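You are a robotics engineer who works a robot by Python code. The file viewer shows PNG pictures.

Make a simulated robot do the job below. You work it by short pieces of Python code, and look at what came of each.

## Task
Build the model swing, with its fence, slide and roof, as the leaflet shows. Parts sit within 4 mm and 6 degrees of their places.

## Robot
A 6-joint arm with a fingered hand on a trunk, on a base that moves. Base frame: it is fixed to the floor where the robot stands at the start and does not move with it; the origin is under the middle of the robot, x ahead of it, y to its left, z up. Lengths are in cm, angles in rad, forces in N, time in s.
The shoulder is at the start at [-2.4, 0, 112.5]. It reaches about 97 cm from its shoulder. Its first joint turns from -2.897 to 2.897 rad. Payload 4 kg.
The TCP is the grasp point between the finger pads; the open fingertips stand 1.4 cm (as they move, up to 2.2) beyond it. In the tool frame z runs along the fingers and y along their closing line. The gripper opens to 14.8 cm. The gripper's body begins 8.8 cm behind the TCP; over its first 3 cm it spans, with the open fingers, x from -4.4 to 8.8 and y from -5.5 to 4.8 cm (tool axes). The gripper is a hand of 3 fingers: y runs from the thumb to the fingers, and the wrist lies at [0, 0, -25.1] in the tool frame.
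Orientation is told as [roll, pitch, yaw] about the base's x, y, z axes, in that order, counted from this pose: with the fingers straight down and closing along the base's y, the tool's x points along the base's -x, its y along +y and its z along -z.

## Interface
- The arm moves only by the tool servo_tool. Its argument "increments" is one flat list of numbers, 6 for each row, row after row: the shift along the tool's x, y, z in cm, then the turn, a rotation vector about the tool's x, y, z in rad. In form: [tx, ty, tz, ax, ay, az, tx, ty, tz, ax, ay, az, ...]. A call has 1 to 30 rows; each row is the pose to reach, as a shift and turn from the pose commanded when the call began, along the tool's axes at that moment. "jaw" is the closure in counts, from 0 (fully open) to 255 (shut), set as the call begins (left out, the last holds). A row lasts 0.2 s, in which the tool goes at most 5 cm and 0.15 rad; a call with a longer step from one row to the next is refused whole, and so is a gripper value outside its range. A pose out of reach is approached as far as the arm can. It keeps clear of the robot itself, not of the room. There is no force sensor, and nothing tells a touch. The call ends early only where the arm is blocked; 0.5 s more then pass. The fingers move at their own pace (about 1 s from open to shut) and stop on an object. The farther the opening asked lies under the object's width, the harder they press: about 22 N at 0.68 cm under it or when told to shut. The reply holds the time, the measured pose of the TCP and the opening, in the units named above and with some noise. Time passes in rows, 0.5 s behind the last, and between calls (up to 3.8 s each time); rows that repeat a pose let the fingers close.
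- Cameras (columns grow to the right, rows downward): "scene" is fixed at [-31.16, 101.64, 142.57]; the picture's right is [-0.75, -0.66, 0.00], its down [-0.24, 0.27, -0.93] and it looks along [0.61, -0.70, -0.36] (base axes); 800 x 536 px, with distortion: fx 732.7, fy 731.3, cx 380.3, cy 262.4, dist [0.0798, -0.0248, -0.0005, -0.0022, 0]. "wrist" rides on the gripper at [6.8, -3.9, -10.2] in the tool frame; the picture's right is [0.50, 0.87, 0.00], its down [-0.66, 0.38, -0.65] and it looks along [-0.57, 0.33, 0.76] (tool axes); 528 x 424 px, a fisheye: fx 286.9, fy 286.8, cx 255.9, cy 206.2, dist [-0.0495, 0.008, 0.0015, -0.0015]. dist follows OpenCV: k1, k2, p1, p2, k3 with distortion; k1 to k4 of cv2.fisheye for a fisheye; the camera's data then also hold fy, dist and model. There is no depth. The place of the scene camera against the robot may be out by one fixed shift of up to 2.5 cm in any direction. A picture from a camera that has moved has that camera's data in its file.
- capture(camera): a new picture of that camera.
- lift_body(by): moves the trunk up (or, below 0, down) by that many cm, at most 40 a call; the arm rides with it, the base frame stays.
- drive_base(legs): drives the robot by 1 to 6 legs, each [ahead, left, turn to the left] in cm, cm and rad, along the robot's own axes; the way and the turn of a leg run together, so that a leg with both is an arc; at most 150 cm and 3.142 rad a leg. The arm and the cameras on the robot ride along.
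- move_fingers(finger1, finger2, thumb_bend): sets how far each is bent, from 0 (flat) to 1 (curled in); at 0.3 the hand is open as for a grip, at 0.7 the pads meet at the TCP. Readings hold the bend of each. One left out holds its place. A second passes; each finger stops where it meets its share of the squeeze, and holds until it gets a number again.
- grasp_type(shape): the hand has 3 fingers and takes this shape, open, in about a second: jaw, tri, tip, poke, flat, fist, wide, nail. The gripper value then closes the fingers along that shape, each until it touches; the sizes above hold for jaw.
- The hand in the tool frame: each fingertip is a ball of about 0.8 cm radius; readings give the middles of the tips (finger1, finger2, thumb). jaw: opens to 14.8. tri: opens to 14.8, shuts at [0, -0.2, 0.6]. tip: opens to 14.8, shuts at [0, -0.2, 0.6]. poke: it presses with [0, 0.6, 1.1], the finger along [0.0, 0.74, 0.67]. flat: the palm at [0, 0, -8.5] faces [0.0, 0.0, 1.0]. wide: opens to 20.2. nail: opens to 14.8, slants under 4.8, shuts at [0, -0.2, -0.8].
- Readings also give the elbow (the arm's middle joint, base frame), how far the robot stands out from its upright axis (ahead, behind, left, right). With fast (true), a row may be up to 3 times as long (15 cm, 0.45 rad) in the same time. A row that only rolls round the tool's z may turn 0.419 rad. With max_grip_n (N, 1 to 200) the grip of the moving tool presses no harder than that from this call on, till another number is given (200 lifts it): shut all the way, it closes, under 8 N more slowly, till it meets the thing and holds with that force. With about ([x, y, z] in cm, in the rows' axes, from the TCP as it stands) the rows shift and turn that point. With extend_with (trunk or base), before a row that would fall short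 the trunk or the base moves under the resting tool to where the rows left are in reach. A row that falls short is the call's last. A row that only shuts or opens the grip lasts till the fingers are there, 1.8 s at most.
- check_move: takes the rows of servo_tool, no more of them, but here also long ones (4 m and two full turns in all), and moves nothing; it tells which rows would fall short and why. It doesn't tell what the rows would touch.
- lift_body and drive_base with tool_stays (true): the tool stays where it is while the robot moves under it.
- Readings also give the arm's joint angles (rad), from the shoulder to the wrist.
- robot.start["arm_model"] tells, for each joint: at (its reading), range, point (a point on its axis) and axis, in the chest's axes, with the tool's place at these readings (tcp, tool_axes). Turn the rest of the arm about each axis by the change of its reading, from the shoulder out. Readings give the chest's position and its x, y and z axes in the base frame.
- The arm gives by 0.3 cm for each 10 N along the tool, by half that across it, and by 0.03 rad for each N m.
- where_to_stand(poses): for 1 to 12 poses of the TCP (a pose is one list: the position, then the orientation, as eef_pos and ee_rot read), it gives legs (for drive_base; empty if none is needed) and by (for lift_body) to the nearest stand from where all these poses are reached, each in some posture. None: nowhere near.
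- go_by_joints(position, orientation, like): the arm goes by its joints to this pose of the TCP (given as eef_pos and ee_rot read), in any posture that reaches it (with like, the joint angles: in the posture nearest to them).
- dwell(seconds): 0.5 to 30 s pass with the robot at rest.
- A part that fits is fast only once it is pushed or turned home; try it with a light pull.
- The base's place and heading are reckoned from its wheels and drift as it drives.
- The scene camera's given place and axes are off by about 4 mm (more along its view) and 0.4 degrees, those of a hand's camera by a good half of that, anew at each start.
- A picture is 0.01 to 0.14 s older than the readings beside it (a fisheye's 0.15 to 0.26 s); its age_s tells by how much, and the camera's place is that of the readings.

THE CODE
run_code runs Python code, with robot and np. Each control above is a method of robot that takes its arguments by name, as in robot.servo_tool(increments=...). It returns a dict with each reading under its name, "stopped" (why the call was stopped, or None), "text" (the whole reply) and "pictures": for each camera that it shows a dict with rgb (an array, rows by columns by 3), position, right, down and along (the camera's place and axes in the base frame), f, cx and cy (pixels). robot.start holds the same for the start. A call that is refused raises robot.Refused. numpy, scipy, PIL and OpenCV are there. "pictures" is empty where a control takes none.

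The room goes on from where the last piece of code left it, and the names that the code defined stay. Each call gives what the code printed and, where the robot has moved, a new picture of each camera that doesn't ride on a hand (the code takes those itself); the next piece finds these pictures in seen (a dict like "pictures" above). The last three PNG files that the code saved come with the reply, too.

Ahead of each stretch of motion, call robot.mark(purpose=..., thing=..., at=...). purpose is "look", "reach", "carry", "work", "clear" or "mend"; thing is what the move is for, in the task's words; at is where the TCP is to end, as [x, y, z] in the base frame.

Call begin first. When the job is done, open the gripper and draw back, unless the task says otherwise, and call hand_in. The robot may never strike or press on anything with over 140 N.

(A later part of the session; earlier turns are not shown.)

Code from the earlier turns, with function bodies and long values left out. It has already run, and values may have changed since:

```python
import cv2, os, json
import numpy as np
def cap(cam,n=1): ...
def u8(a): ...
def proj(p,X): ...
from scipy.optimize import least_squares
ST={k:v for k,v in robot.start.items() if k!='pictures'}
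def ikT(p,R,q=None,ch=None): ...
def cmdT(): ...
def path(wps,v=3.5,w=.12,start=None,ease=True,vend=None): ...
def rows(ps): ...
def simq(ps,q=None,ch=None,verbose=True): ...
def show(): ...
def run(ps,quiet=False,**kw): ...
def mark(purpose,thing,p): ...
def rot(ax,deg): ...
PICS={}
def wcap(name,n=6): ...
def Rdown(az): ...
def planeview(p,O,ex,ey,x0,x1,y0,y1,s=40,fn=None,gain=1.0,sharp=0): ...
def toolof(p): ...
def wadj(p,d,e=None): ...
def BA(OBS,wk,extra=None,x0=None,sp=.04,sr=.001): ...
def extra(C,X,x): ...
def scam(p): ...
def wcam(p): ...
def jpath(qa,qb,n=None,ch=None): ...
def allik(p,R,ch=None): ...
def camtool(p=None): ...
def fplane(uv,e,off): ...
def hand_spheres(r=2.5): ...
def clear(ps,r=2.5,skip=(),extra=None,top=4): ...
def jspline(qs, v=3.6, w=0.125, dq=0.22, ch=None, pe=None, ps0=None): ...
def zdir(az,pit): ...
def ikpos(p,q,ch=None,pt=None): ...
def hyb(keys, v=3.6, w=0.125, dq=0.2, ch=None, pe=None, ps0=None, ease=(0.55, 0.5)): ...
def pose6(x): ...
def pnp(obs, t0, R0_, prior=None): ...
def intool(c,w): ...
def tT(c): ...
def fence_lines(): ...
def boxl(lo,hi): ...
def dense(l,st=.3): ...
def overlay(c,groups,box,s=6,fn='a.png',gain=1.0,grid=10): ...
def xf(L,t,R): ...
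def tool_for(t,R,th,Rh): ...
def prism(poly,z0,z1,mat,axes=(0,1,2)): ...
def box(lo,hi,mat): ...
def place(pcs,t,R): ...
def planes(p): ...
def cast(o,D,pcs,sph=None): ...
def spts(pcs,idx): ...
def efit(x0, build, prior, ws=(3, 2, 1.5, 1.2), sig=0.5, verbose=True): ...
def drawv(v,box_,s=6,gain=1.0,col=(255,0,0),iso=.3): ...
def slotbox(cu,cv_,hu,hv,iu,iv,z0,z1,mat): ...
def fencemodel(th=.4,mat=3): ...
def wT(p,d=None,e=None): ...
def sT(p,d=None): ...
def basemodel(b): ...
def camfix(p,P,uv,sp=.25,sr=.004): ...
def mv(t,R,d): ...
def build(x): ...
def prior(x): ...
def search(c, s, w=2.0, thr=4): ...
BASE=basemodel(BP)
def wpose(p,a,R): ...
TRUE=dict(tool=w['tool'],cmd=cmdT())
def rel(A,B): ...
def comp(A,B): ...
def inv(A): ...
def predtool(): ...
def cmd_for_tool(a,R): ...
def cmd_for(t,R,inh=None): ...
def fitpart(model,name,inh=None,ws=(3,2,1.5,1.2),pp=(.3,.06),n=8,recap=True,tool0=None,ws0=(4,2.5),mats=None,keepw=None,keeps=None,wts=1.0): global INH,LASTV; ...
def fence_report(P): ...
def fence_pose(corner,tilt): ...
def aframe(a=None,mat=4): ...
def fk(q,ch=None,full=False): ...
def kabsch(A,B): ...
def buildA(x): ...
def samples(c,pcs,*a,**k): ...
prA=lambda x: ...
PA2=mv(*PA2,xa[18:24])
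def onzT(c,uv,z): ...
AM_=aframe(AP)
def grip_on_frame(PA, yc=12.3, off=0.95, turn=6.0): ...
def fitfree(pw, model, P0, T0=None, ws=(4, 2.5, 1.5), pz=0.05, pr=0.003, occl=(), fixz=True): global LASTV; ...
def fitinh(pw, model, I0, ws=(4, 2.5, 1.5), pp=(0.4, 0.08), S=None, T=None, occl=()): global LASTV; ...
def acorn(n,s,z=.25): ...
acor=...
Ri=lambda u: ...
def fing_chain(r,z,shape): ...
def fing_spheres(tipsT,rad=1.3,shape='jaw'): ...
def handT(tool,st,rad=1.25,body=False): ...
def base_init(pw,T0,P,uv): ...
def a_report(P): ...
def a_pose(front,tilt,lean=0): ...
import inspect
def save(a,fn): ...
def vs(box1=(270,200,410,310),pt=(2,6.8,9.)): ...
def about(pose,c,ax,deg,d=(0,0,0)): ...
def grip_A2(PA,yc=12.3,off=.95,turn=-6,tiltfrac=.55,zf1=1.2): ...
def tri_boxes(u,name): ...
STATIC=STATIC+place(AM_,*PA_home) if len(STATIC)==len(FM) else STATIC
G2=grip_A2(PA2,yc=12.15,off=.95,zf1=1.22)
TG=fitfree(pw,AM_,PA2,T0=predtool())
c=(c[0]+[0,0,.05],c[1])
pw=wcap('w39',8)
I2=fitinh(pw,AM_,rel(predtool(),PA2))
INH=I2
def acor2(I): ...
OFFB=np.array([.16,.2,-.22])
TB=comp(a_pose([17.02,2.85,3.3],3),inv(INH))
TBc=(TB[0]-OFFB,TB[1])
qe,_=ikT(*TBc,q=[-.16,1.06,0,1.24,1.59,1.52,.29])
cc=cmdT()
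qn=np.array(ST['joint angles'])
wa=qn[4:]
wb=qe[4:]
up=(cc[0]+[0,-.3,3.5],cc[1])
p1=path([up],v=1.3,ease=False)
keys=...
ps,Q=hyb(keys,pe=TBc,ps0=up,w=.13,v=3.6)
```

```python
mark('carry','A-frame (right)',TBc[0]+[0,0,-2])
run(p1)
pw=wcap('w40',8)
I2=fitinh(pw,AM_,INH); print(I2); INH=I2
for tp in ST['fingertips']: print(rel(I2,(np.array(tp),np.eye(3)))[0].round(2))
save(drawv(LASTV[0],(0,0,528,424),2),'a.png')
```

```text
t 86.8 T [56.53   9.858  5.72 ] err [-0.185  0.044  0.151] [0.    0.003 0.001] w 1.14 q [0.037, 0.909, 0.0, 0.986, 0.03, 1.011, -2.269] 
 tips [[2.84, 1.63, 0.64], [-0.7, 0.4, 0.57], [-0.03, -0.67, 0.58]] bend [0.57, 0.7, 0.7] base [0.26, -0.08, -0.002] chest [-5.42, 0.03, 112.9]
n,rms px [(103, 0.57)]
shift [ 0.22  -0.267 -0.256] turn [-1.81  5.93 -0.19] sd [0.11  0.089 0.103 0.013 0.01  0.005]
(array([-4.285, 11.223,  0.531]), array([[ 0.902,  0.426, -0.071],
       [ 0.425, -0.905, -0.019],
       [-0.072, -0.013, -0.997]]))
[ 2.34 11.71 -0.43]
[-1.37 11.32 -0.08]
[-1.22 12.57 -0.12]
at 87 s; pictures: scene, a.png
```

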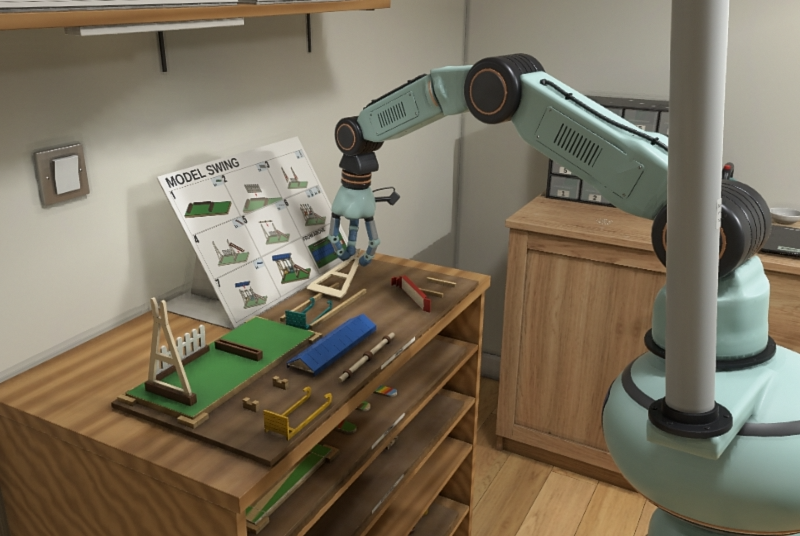

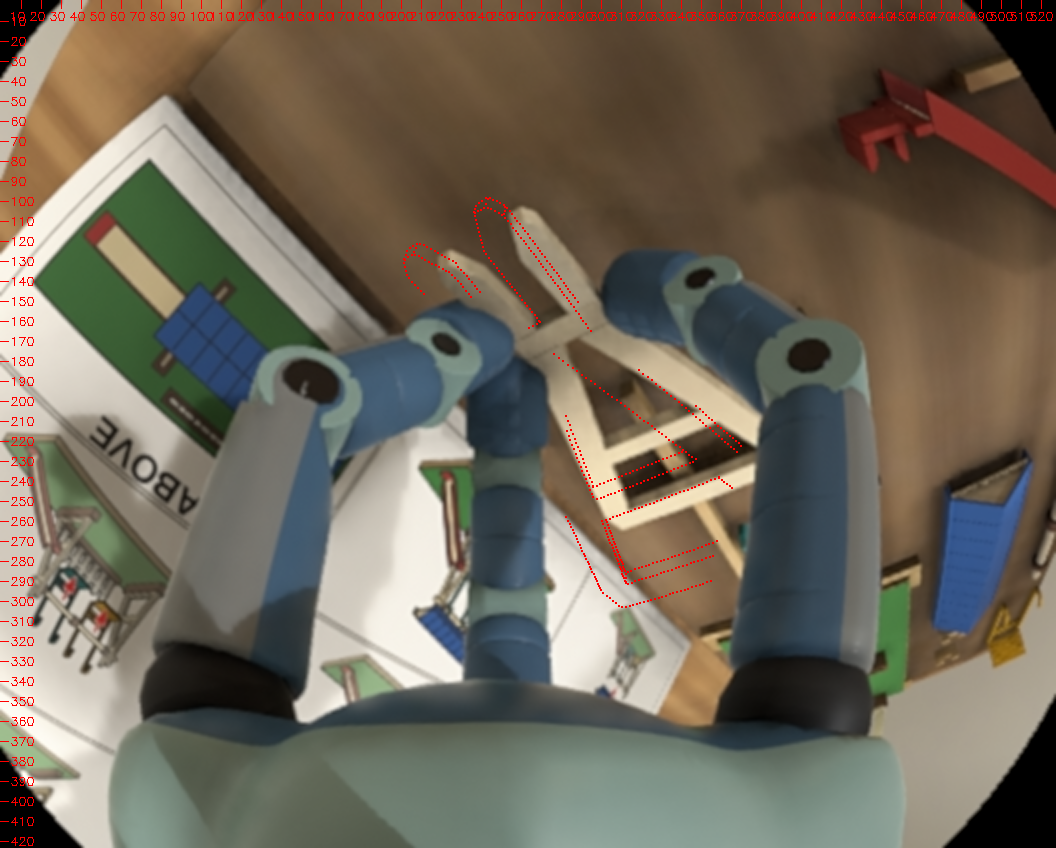

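```python
PICS['s40']=cap('scene',8)
I0=(np.array([-4.505,11.491,.787]),np.array([[0.903,0.429,0.033],[0.429,-0.903,0.012],[0.035,0.003,-0.999]])); u_,s_,v_=np.linalg.svd(I0[1]); I0=(I0[0],u_@v_)
cT=wpose(pw,np.zeros(3),np.eye(3))
Pm=np.array([[.9,15.54,.25],[-.9,15.54,.25],[-4,0,.25],[.42,12.74,.25],[-1.6,6.77,.25],[-2.99,1.73,.25]]); uv=np.array([[260.5,104.5],[223,126.5],[310,265],[276,157],[303,224],[314,252]])
f=lambda x:np.r_[(proj(cT,Pm@mv(*I0,x)[1].T+mv(*I0,x)[0])-uv).ravel(),x[:3]*.1,x[3:]]
o=least_squares(f,np.zeros(6)); print(o.x,o.fun.round(1))
I2=fitinh(pw,AM_,mv(*I0,o.x),S=PICS['s40'],T=predtool()); print(I2); INH=I2
for tp in ST['fingertips']: print(rel(I2,(np.array(tp),np.eye(3)))[0].round(2))
Pw=comp(predtool(),I2); print((acor@Pw[1].T+Pw[0]).round(2))
save(drawv(LASTV[0],(180,80,420,300),4),'a.png'); save(drawv(LASTV[1],(280,220,400,330),7),'b.png')
```

```text
[0.435 0.169 3.097 0.078 0.29  0.021] [-3.2  3.4 -0.9 -0.6  0.4 -0.6  6.4 -3.3 -1.9 -1.6 -0.9  2.9  0.   0.   0.3  0.1  0.3  0. ]
n,rms px [(191, 0.22), (67, 0.31)]
shift [ 0.208 -0.15   0.324] turn [ 6.01 -4.42 -1.88] sd [0.03  0.03  0.034 0.004 0.005 0.002]
(array([-3.861, 11.509,  4.208]), array([[ 0.896,  0.408, -0.176],
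       [ 0.438, -0.877,  0.195],
       [-0.075, -0.252, -0.965]]))
[ 1.94 12.3   0.34]
[-1.77 11.95  0.79]
[-1.64 13.16  0.45]
[[44.74 12.69  1.38]
 [44.74 10.69  1.32]
 [44.73  8.69  1.26]
 [44.72  6.69  1.2 ]
 [44.72  4.7   1.14]
 [46.39 12.67  1.8 ]
 [46.36  4.68  1.56]
 [50.55 11.43  2.84]
 [50.53  5.83  2.67]
 [50.54  8.63  2.75]
 [59.74  9.73  5.16]
 [59.74  7.33  5.08]]
at 87 s; pictures: a.png, b.png
```

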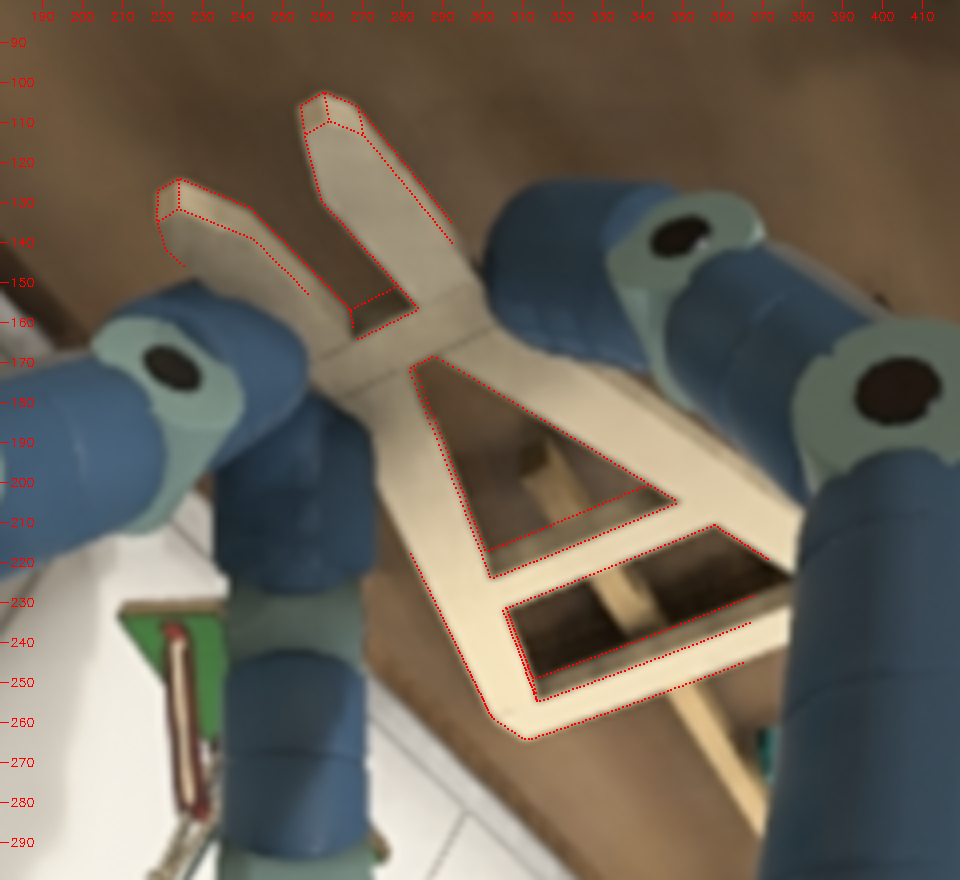

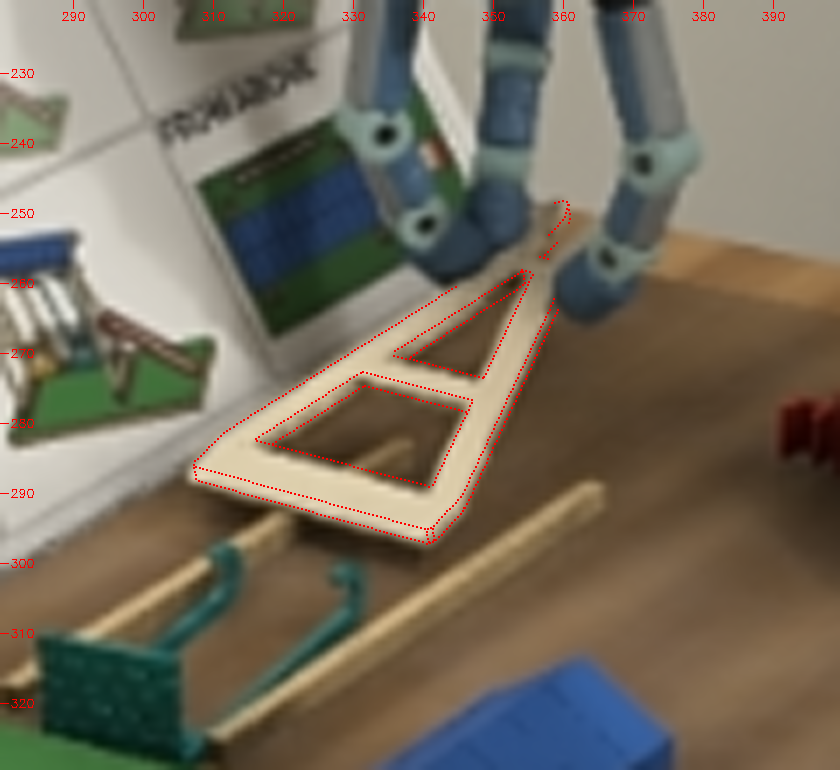

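```python
cc=cmdT(); run(path([(cc[0]+[-1.5,-.8,4.5],cc[1])],v=1.6,ease=False))
pw=wcap('w41',8); PICS['s41']=cap('scene',8)
try:
    I3=fitinh(pw,AM_,INH,S=PICS['s41'],T=predtool()); print(I3)
    for tp in ST['fingertips']: print(rel(I3,(np.array(tp),np.eye(3)))[0].round(2))
    save(drawv(LASTV[0],(180,80,420,300),4),'a.png')
except Exception as e: print(e); save(pw['rgb'],'a.png')
```

```text
t 88.1 T [55.027  8.888 10.24 ] err [-0.188 -0.125  0.171] [0.001 0.001 0.002] w 1.12 q [0.017, 0.817, 0.0, 1.038, 0.023, 1.051, -2.246] 
 tips [[2.57, 1.74, 0.62], [-0.62, 0.23, 0.52], [0.05, -0.64, 0.53]] bend [0.57, 0.71, 0.7] base [0.26, -0.08, -0.002] chest [-5.41, 0.04, 112.9]
n,rms px [(135, 1.02), (62, 0.36)]
shift [-0.106 -0.078  0.222] turn [-0.18  3.34  1.25] sd [0.044 0.05  0.048 0.007 0.008 0.004]
(array([-3.968, 11.431,  4.43 ]), array([[ 0.88 ,  0.412, -0.236],
       [ 0.457, -0.869,  0.187],
       [-0.128, -0.273, -0.954]]))
[ 1.81 12.16  0.27]
[-1.68 12.18  0.84]
[-1.49 13.21  0.51]
at 88 s; pictures: scene, a.png
```

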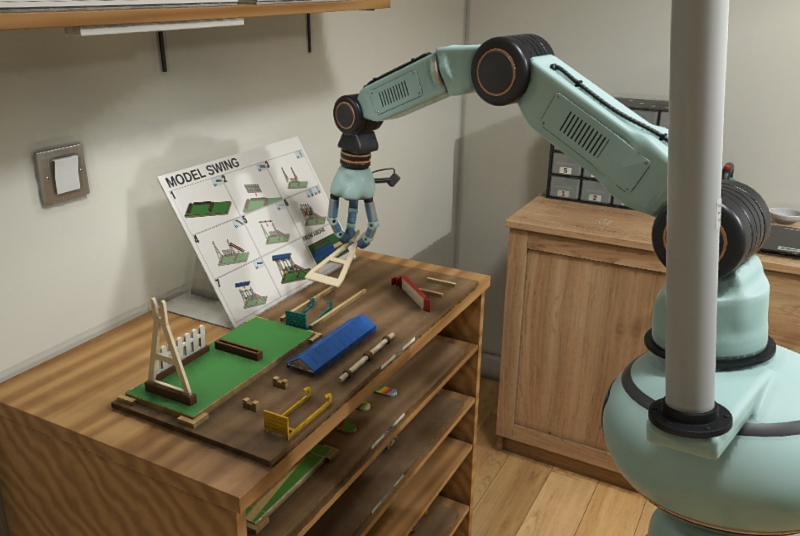

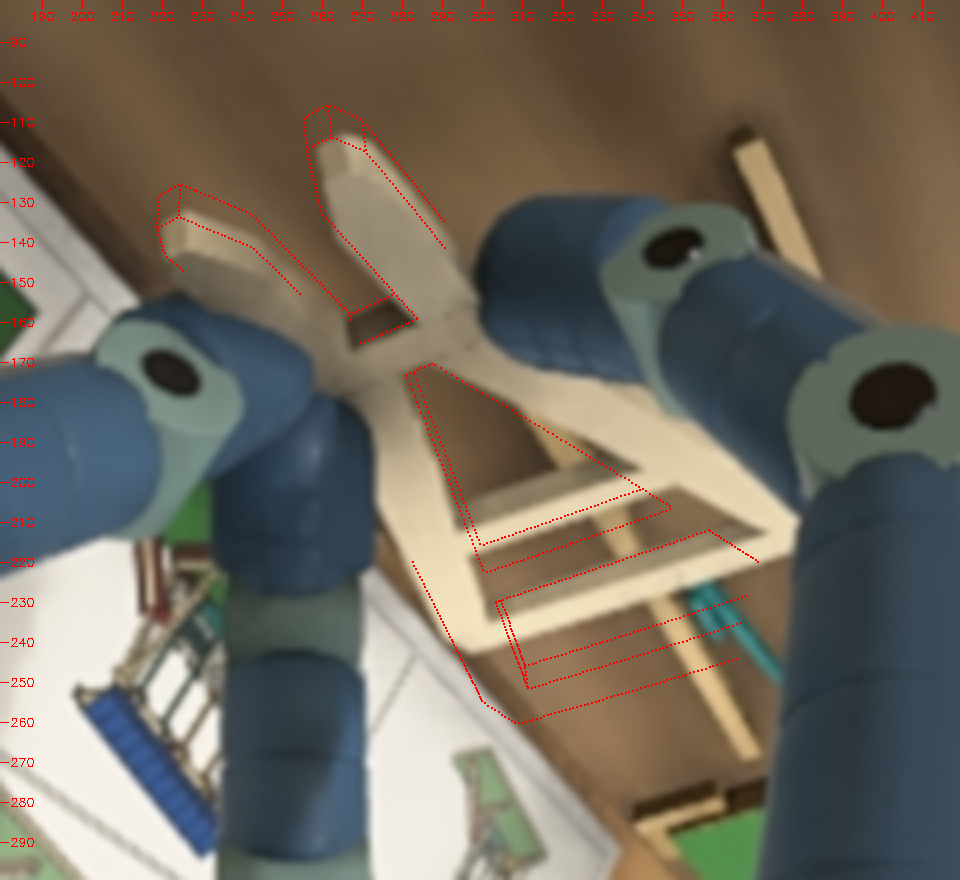

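```python
def pitchI(I,deg,yc=12.3):
    c=I[0]+I[1]@[0,yc,0]; R=I[1]@rot([1,0,0],deg); return c-R@[0,yc,0],R
def score(pw,model,I):
    c=wpose(pw,np.zeros(3),np.eye(3)); sph=handT((np.zeros(3),np.eye(3)),pw['st'],1.45)
    s=samples(c,place(model,*I),sph,None,iso=1.3); m=search(c,s,1.5); return len(s['uv']),len(m['w']),m['w'].sum()
for d in range(0,24,2): print(d,score(pw,AM_,pitchI(INH,d)))
I3=fitinh(pw,AM_,pitchI(INH,9),S=PICS['s41'],T=predtool()); print(I3)
for tp in ST['fingertips']: print(rel(I3,(np.array(tp),np.eye(3)))[0].round(2))
Pw=comp(predtool(),I3); print((acor@Pw[1].T+Pw[0]).round(2)[[0,4,10,11]], np.degrees(np.arcsin(I3[1][2,1])))
save(drawv(LASTV[0],(180,80,420,300),4),'a.png')
```

```text
0 (150, 82, np.float64(76.11138516664505))
2 (147, 68, np.float64(61.08164778351784))
4 (141, 54, np.float64(36.8857002556324))
6 (134, 66, np.float64(45.09486362338066))
8 (130, 82, np.float64(61.65164306759834))
10 (125, 84, np.float64(77.7969688475132))
12 (114, 63, np.float64(62.279022097587585))
14 (105, 65, np.float64(62.50068408250809))
16 (93, 35, np.float64(22.521152079105377))
18 (86, 46, np.float64(31.44973599910736))
20 (78, 48, np.float64(39.459616631269455))
22 (70, 20, np.float64(12.566441088914871))
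n,rms px [(125, 0.23), (72, 0.18)]
shift [-0.687 -0.292  0.258] turn [0.27 1.65 3.84] sd [0.045 0.037 0.046 0.003 0.004 0.003]
(array([-4.148, 10.71 ,  6.284]), array([[ 0.862,  0.419, -0.286],
       [ 0.498, -0.808,  0.316],
       [-0.098, -0.415, -0.905]]))
[ 1.88 12.41  0.37]
[-1.61 12.33  0.89]
[-1.47 13.31  0.42]
[[44.1  12.71  3.78]
 [43.53  4.73  3.73]
 [58.02  8.86 10.08]
 [57.85  6.47 10.06]] -24.506813461685393
at 88 s; pictures: a.png
```

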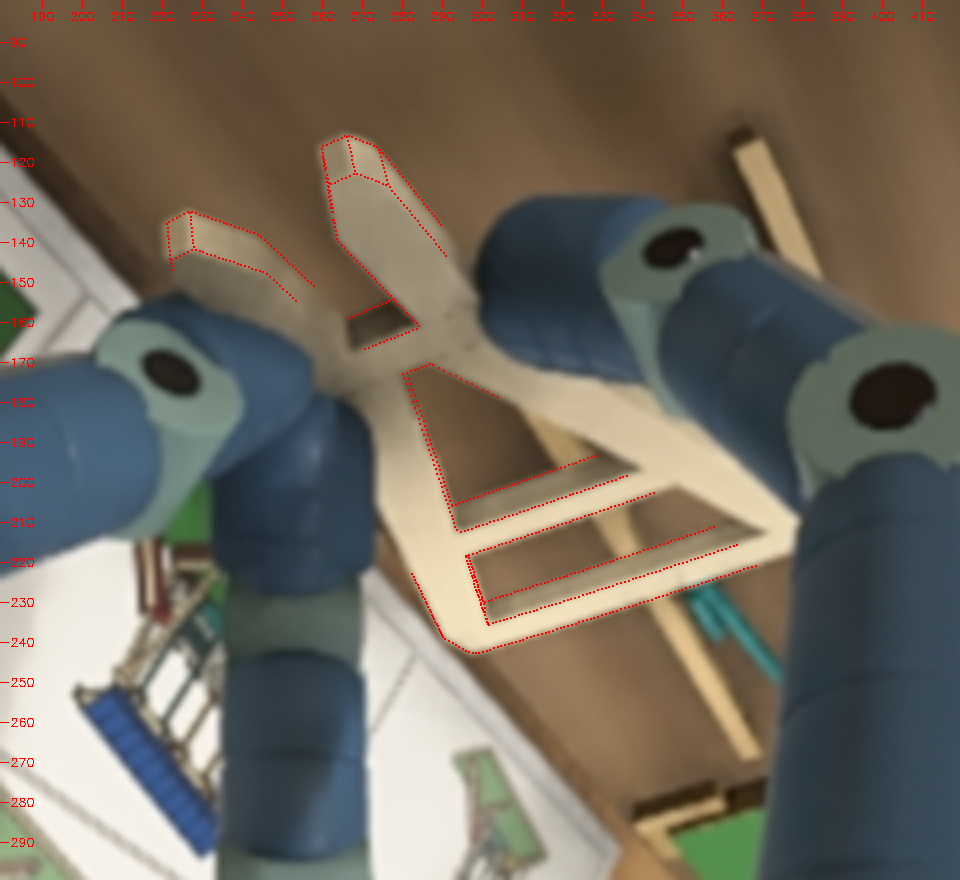

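```python
INH=I3
TB=comp(a_pose([17.02,2.85,4.2],3),inv(INH)); TBc=(TB[0]-OFFB,TB[1]); qe,_=ikT(*TBc,q=[-.16,1.06,0,1.24,1.59,1.52,.29]); print(qe,TBc[0],TBc[1][:,2])
cc=cmdT(); qn=np.array(ST['joint angles']); wa=qn[4:]; wb=qe[4:]
keys=[(cc[0],wa),(np.array([52,7.5,16]),wa*.85+wb*.15),(np.array([38,5,19.5]),wa*.5+wb*.5),(np.array([23,5,19]),wa*.12+wb*.88),(TBc[0],wb)]
ps,Q=hyb(keys,pe=TBc,w=.13,v=3.6); print(len(ps)); simq(ps); print(clear(ps,r=2.5,skip=('A2',),extra=acor2(INH),top=5)); print(clear(ps,r=2.5,skip=('A2',),extra=acor2(pitchI(INH,25)),top=5))
print([np.round(p[1]@INH[1][:,1],2).tolist() for p in ps[::3]])
```

```text
[-0.205  0.871  0.     1.149  1.139  1.389  0.479] [17.971  4.828 17.547] [-0.905 -0.076 -0.419]
27
n 27 maxerr 0.00 maxstep [0.016 0.038 0.    0.024 0.044 0.013 0.108] end [-0.205  0.871  0.     1.149  1.139  1.389  0.479] min|j6| 1.05
[('slotB', (1.52, 26, (-7.6, 8.7, 6.7))), ('fence', (1.81, 26, (-0.7, 12.7, 5.9))), ('slotF', (2.81, 26, (-0.7, 12.7, 5.9))), ('teal', (2.86, 0, (-0.7, 12.7, 5.9))), ('plate', (2.9, 26, (-7.6, 8.7, 6.7)))]
[('mat', (0.2, 0, (1.3, 10.1, 10.1))), ('fence', (0.42, 25, (1.3, 10.1, 10.1))), ('table', (1.2, 0, (1.3, 10.1, 10.1))), ('teal', (2.17, 1, (1.3, 10.1, 10.1))), ('leaflet', (2.76, 0, (-5.6, 6.1, 10.9)))]
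[[0.91, -0.13, 0.39], [0.86, -0.45, 0.26], [0.7, -0.7, 0.16], [0.48, -0.87, 0.15], [0.25, -0.94, 0.25], [0.05, -0.91, 0.42], [-0.07, -0.77, 0.64], [-0.1, -0.53, 0.84], [-0.05, -0.22, 0.97]]
at 88 s; pictures: none, as the robot has not moved
```

```python
run(ps)
pw=wcap('w42',8); PICS['s42']=cap('scene',8)
for d in range(-12,30,2): print(d,score(pw,AM_,pitchI(INH,d)))
save(cv2.resize(u8(pw['rgb']),None,fx=2,fy=2,interpolation=cv2.INTER_CUBIC),'a.png')
```

```text
t 93.9 T [17.992  4.718 17.74 ] err [ 0.02  -0.11   0.193] [0.    0.001 0.005] w 1.12 q [-0.204, 0.871, 0.0, 1.147, 1.136, 1.393, 0.478] 
 tips [[2.57, 1.74, 0.62], [-0.62, 0.23, 0.52], [0.05, -0.64, 0.53]] bend [0.58, 0.71, 0.7] base [0.26, -0.08, -0.002] chest [-5.41, 0.03, 112.9]
-12 (190, 63, np.float64(53.27718862891197))
-10 (186, 84, np.float64(73.96184134483337))
-8 (185, 66, np.float64(56.870958626270294))
-6 (179, 113, np.float64(103.45032182335854))
-4 (158, 103, np.float64(95.0743054151535))
-2 (135, 95, np.float64(89.70211079716682))
0 (123, 80, np.float64(74.16870427131653))
2 (113, 68, np.float64(60.84112152457237))
4 (105, 83, np.float64(68.66732677817345))
6 (96, 58, np.float64(52.06187438964844))
8 (86, 25, np.float64(23.22758185863495))
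10 (79, 33, np.float64(28.828937351703644))
12 (72, 17, np.float64(13.575297951698303))
14 (64, 30, np.float64(21.383098632097244))
16 (58, 36, np.float64(33.44265416264534))
18 (51, 10, np.float64(7.242912948131561))
20 (31, 8, np.float64(5.382160902023315))
22 (26, 9, np.float64(6.30696439743042))
24 (23, 6, np.float64(3.3948033452033997))
26 (4, 3, np.float64(2.215229570865631))
28 (4, 2, np.float64(0.6000000238418579))
at 94 s; pictures: scene, a.png
```

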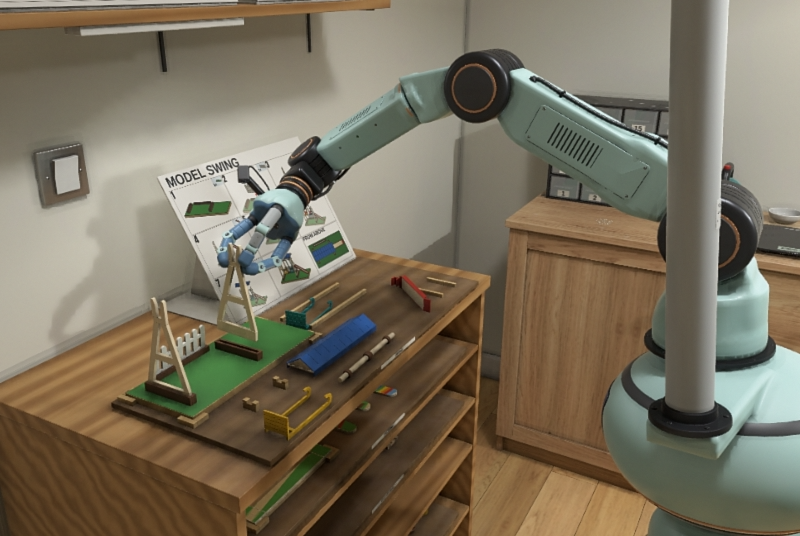

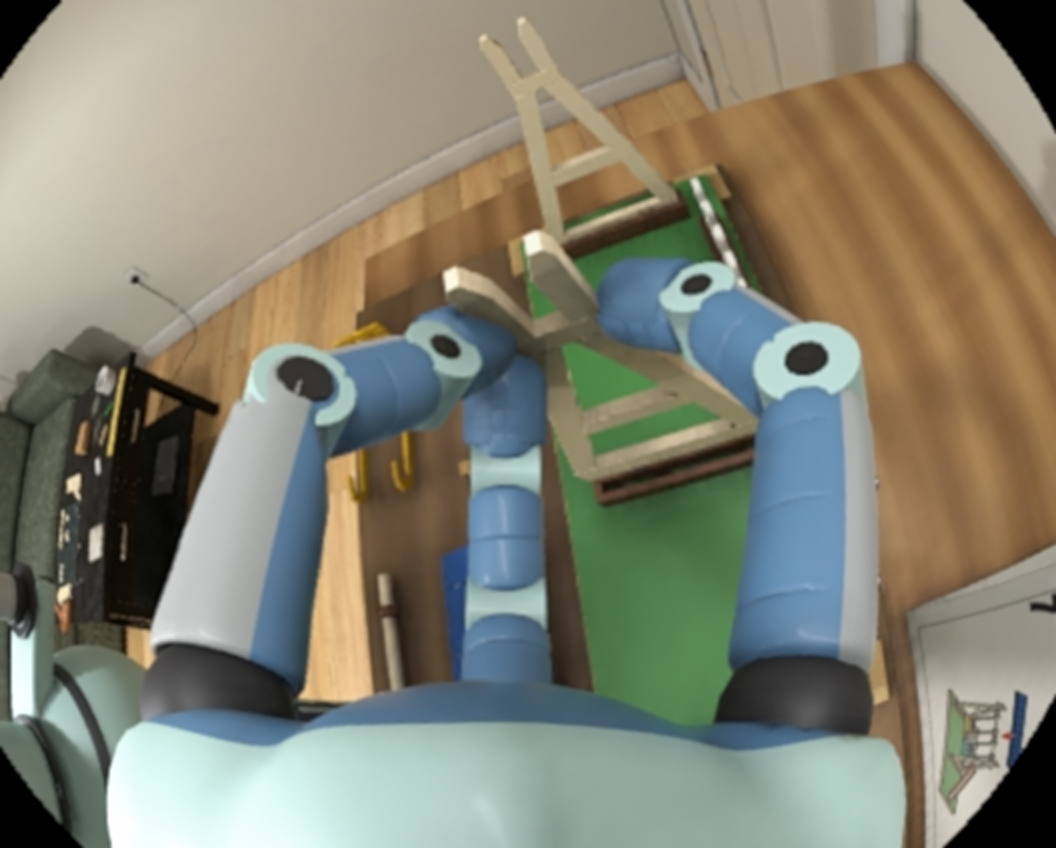

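```python
I4=fitinh(pw,AM_,INH); 
T0=(cmdT()[0]+OFFB,cmdT()[1])
T0=fitfree(pw,BASE+STATIC,(np.zeros(3),np.eye(3)),T0,occl=place(AM_,*comp(T0,I4)))
P=fitpart(AM_,'42',inh=I4,tool0=T0,recap=False,ws=(3,2,1.5,1.2),ws0=(2,)); a_report(P); print(TRUE['tool'][0]-TRUE['cmd'][0])
save(drawv(LASTV[0],(200,0,420,300),3),'b.png'); vs((270,180,410,290),(17,6.8,10))
```

```text
n,rms px [(118, 0.26)]
shift [-0.031 -0.341  0.066] turn [1.15 1.09 1.42] sd [0.072 0.059 0.076 0.004 0.004 0.003]
n,rms px [(660, 0.37)]
hand - cmd [ 0.147  0.107  0.038 -0.001  0.002  0.002] sd [0.03  0.029 0.042 0.001 0.002 0.001]
n,rms px [(797, 0.26), (101, 0.24)]
tool vs pred [-0.016  0.021  0.003 -0.001 -0.001  0.001] slip [-0.017  0.003 -0.053] [ 0.09 -0.09  0.11]
front [16.912  2.733  4.501] back [17.007 10.729  4.738] lean(+U) 1.37 tilt(+V) -1.71
[ 0.291  0.328 -0.179]
at 94 s; pictures: b.png, a.png, c.png
```

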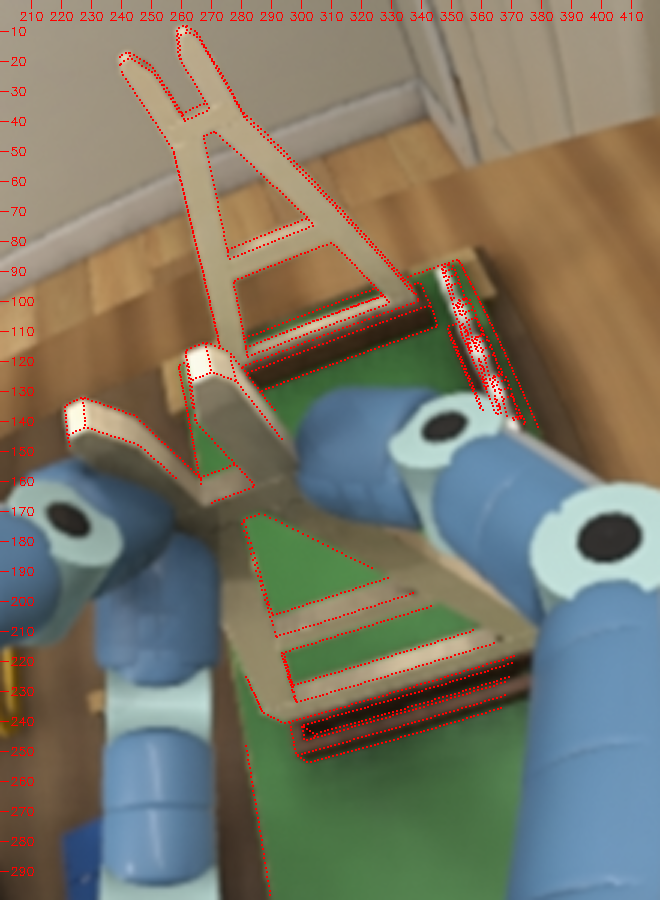

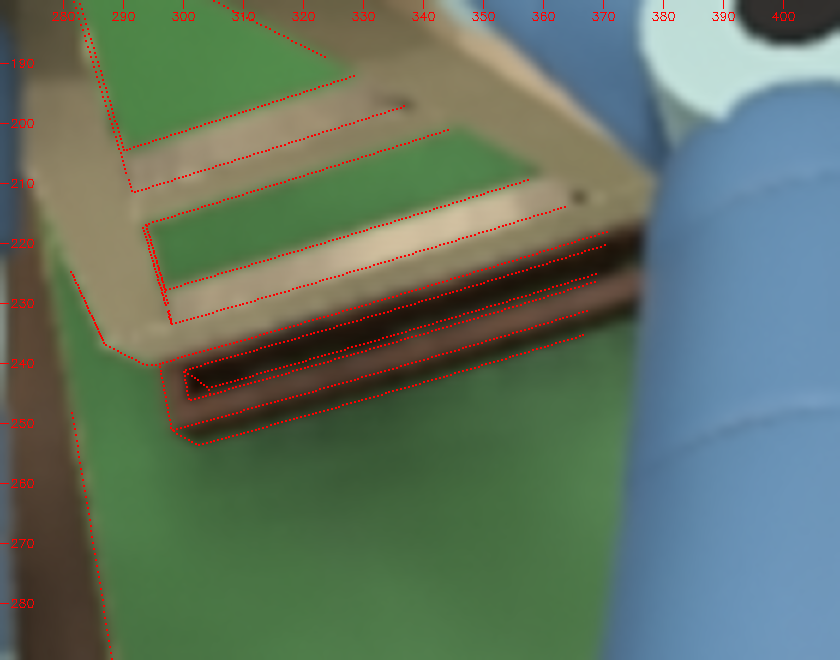

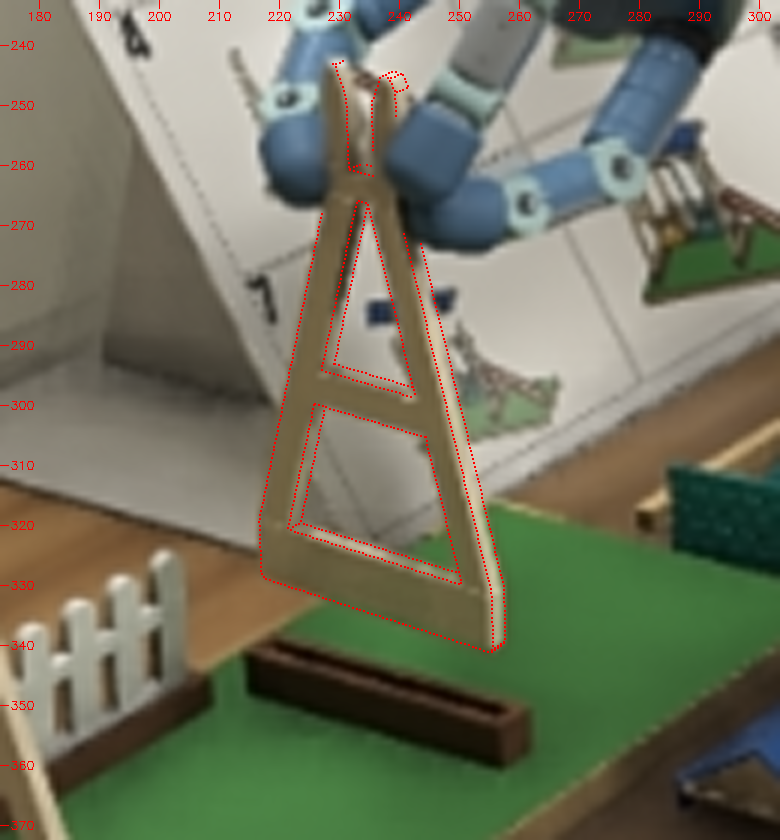

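```python
run(path([cmd_for(*a_pose([17.02,2.88,2.8],3.0))],v=.7))
P=fitpart(AM_,'43',ws=(3,2,1.5,1.2),ws0=(4,3,2)); a_report(P); print(TRUE['tool'][0]-TRUE['cmd'][0]); vs((270,180,410,290),(17,6.8,9))
```

```text
t 95.0 T [17.786  4.658 15.9  ] err [ 0.046 -0.038 -0.026] [ 0.005  0.004 -0.001] w 1.12 q [-0.211, 0.883, 0.0, 1.161, 1.127, 1.361, 0.436] 
 tips [[2.57, 1.74, 0.62], [-0.62, 0.23, 0.52], [0.05, -0.64, 0.53]] bend [0.58, 0.71, 0.7] base [0.26, -0.08, -0.002] chest [-5.4, 0.03, 112.9]
n,rms px [(797, 0.29), (97, 0.29)]
tool vs pred [ 0.01   0.024  0.16  -0.007  0.007 -0.003] slip [-0.021 -0.047 -0.168] [ 0.02 -0.39  0.18]
front [16.932  2.763  2.814] back [16.932 10.754  3.176] lean(+U) -0.02 tilt(+V) -2.59
[ 0.301  0.352 -0.019]
at 95 s; pictures: scene, a.png, c.png
```

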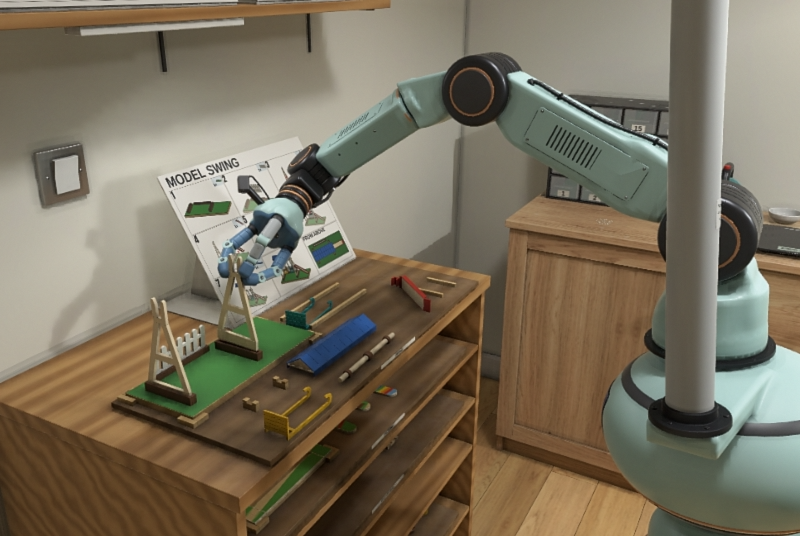

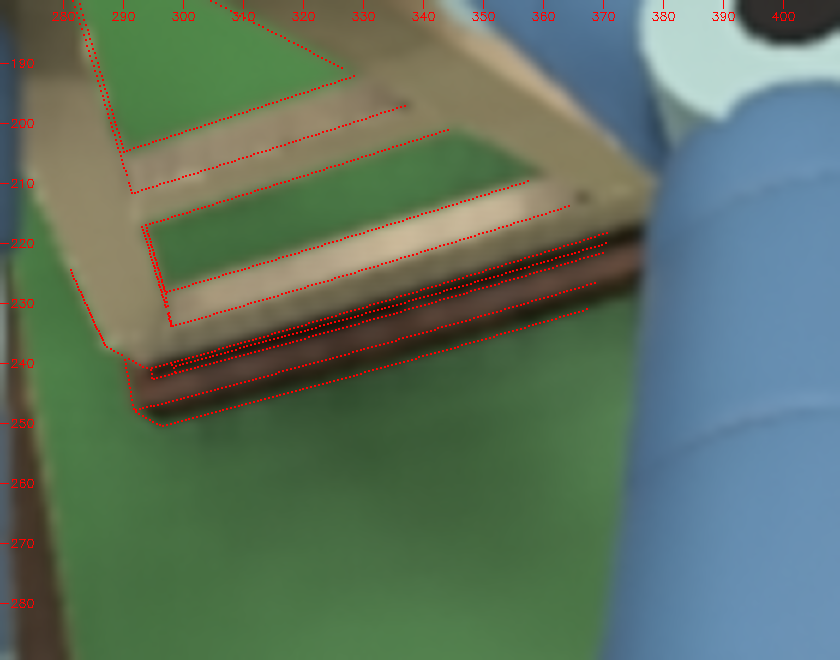

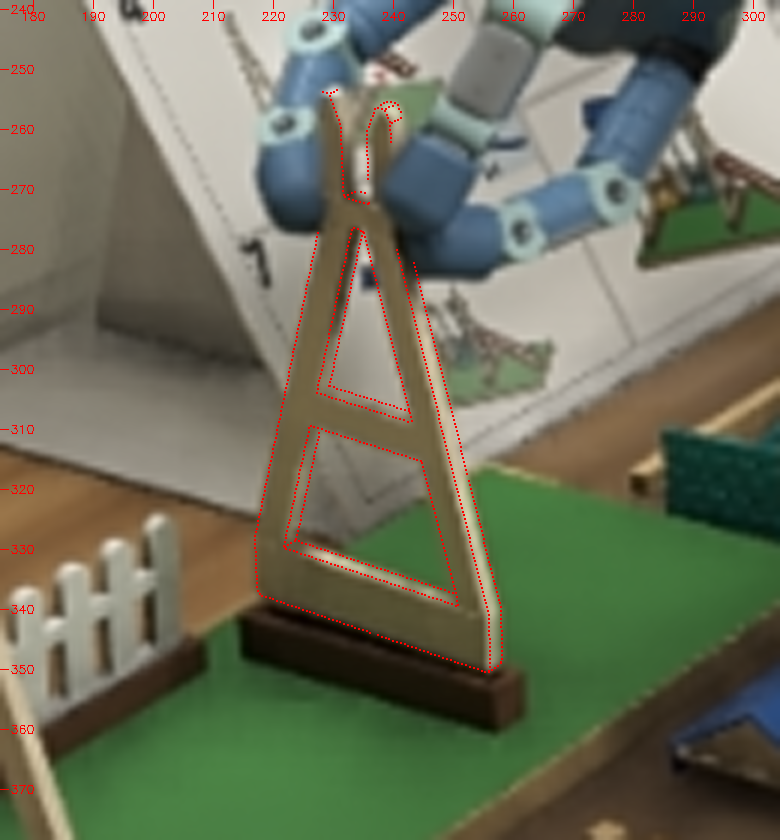

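```python
c=cmdT()
run([(c[0]+[.09,.08,-.1],c[1]),(c[0]+[.09,.08,-.3],c[1]),(c[0]+[.09,.08,-.52],c[1])])
P=fitpart(AM_,'44',ws=(3,2,1.5,1.2),ws0=(4,3,2)); a_report(P); print(TRUE['tool'][0]-TRUE['cmd'][0]); vs((270,180,410,290),(17,6.8,9))
```

```text
t 95.9 T [17.709  4.734 15.38 ] err [-0.12  -0.041 -0.026] [ 0.005  0.004 -0.001] w 1.12 q [-0.211, 0.895, 0.0, 1.155, 1.127, 1.36, 0.431] 
 tips [[2.57, 1.74, 0.62], [-0.62, 0.23, 0.52], [0.05, -0.72, 0.67]] bend [0.58, 0.71, 0.7] base [0.26, -0.08, -0.002] chest [-5.44, 0.02, 112.9]
n,rms px [(796, 0.29), (87, 0.26)]
tool vs pred [-0.024  0.038 -0.242  0.01   0.001 -0.002] slip [0.043 0.065 0.185] [0.13 0.24 0.17]
front [17.035  3.076  2.208] back [17.029 11.063  2.665] lean(+U) 0.28 tilt(+V) -3.28
[ 0.277  0.389 -0.261]
at 96 s; pictures: scene, a.png, c.png
```

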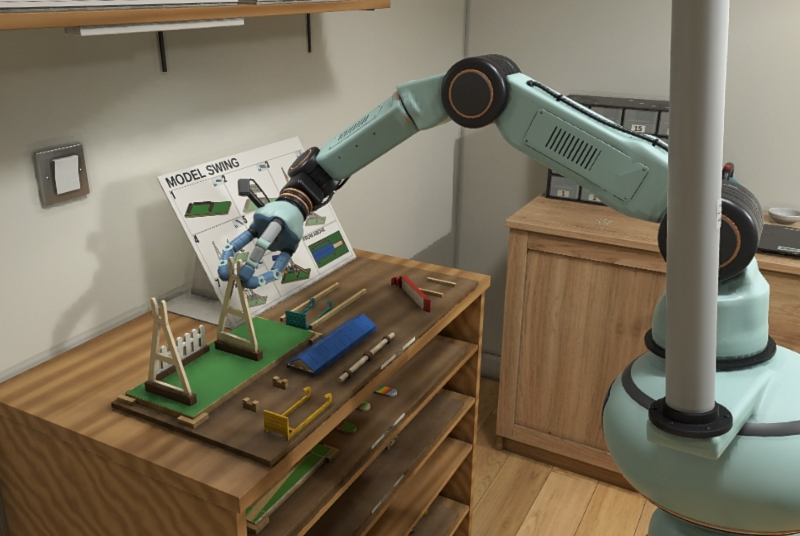

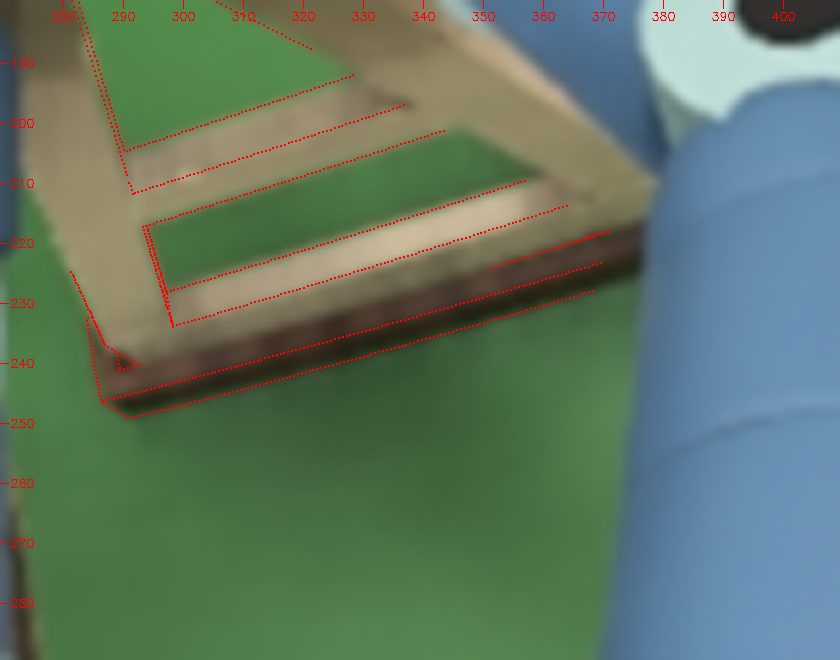

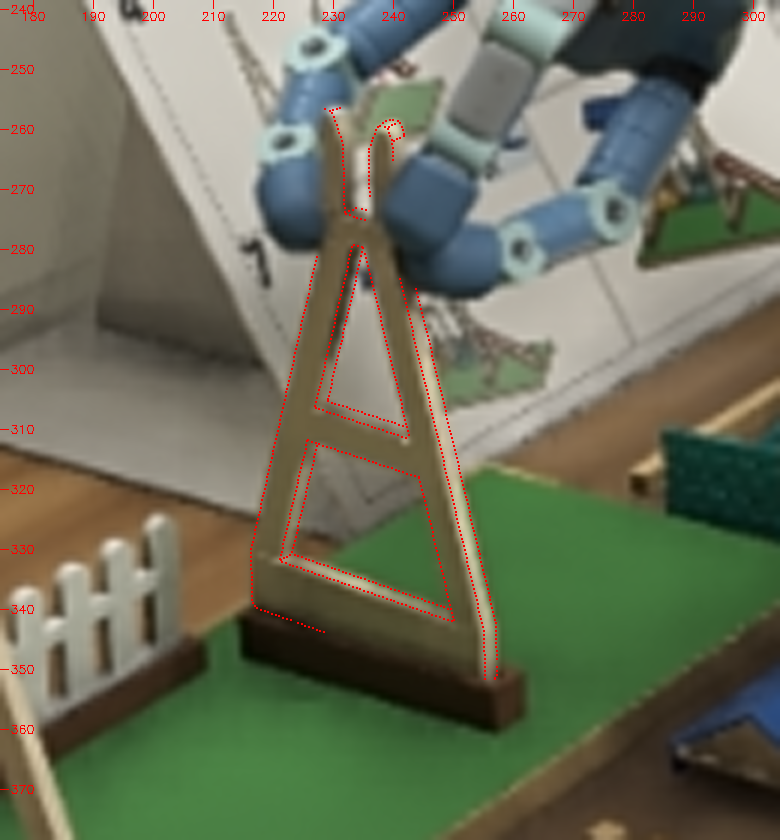

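```python
neck=P[0]+P[1]@[0,12.3,0]; fc=np.array([17.03,2.72,2.25])
T1=about(TRUE['tool'],neck,[1,0,0],-.6,(0,-.42,.02))
T05=about(TRUE['tool'],neck,[1,0,0],-.3,(0,-.22,.04))
seq=[T05,T1]+[about(T1,fc,[1,0,0],-a,(0,0,-.01*a)) for a in (.7,1.4,2.1,2.7,3.1)]
ps=[cmd_for_tool(*t) for t in seq]; run(ps)
P=fitpart(AM_,'45',ws=(3,2,1.5,1.2),ws0=(4,3,2)); a_report(P); print(TRUE['tool'][0]-TRUE['cmd'][0]); vs((270,180,410,290),(17,6.8,9))
```

```text
t 97.6 T [17.732  4.995 15.29 ] err [-0.097 -0.061  0.011] [ 0.004 -0.002 -0.   ] w 1.12 q [-0.213, 0.923, 0.0, 1.098, 1.107, 1.395, 0.518] 
 tips [[2.66, 1.64, 0.56], [-0.62, 0.23, 0.52], [0.05, -0.72, 0.67]] bend [0.58, 0.71, 0.7] base [0.26, -0.08, -0.002] chest [-5.41, 0.04, 112.9]
n,rms px [(863, 0.28), (79, 0.28)]
tool vs pred [ 0.028 -0.107  0.054  0.003 -0.004  0.001] slip [-0.07   0.289 -0.077] [ 1.54 -0.11  0.46]
front [17.083  2.753  2.098] back [17.007 10.751  2.281] lean(+U) -0.08 tilt(+V) -1.31
[ 0.304  0.283 -0.206]
at 98 s; pictures: scene, a.png, c.png
```

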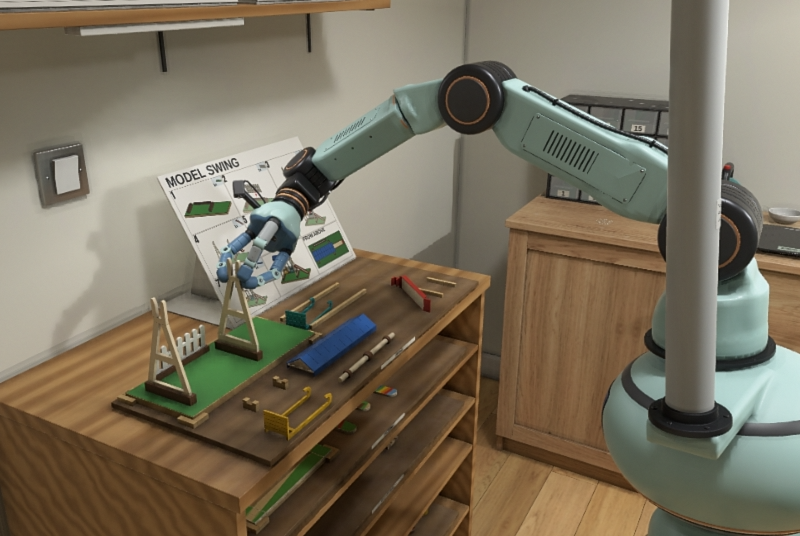

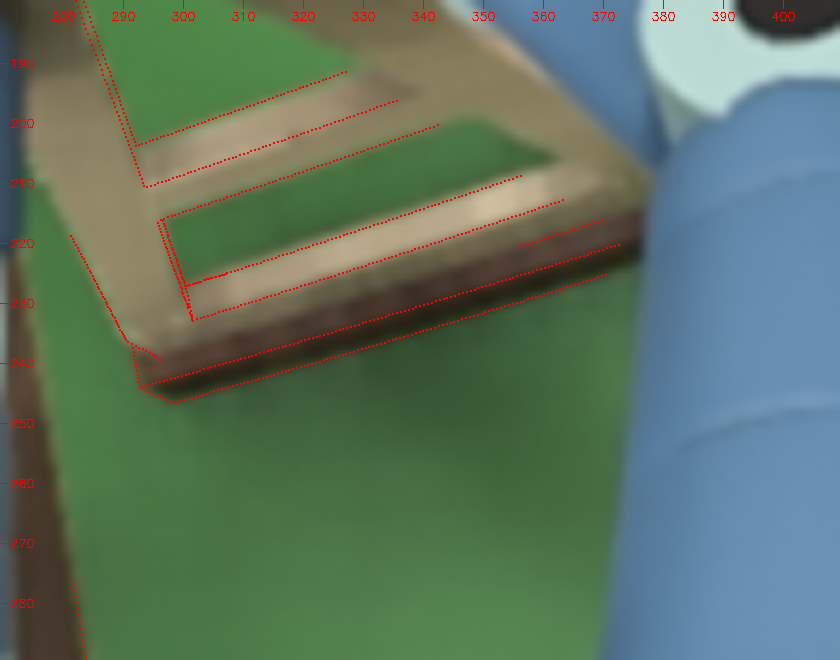

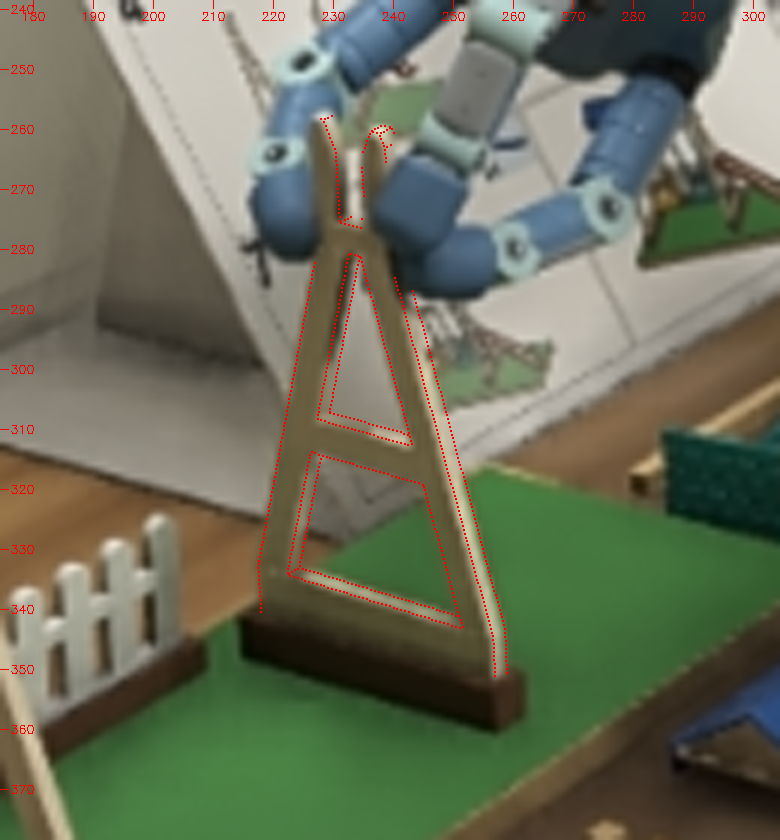

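```python
def a_pose2(front,tilt,yawlike):
    t,R=a_pose(front,tilt); return t,R
ps=[cmd_for(*a_pose([17.045,2.76,z],t,0)) for z,t in [(1.95,.8),(1.7,.45),(1.45,.25),(1.25,.1),(1.08,.1),(1.0,.1)]]
run(ps)
P=fitpart(AM_,'46',ws=(3,2,1.5,1.2),ws0=(4,3,2)); a_report(P); print(TRUE['tool'][0]-TRUE['cmd'][0]); vs((270,180,410,290),(17,6.8,9))
```

```text
t 99.0 T [17.715  5.315 14.27 ] err [-0.121 -0.012  0.148] [0.002 0.004 0.001] w 1.13 q [-0.209, 0.955, 0.0, 1.072, 1.115, 1.401, 0.534] 
 tips [[2.64, 1.55, 0.66], [-0.58, 0.17, 0.56], [0.05, -0.72, 0.67]] bend [0.58, 0.71, 0.7] base [0.26, -0.08, -0.002] chest [-5.44, 0.01, 112.91]
n,rms px [(898, 0.33), (73, 0.22)]
tool vs pred [-0.024  0.063  0.086 -0.004  0.004  0.001] slip [0.085 0.006 0.162] [-0.04 -0.32 -0.17]
front [17.047  2.779  1.266] back [17.06  10.779  1.244] lean(+U) -0.09 tilt(+V) 0.16
[ 0.281  0.345 -0.12 ]
at 99 s; pictures: scene, a.png, c.png
```

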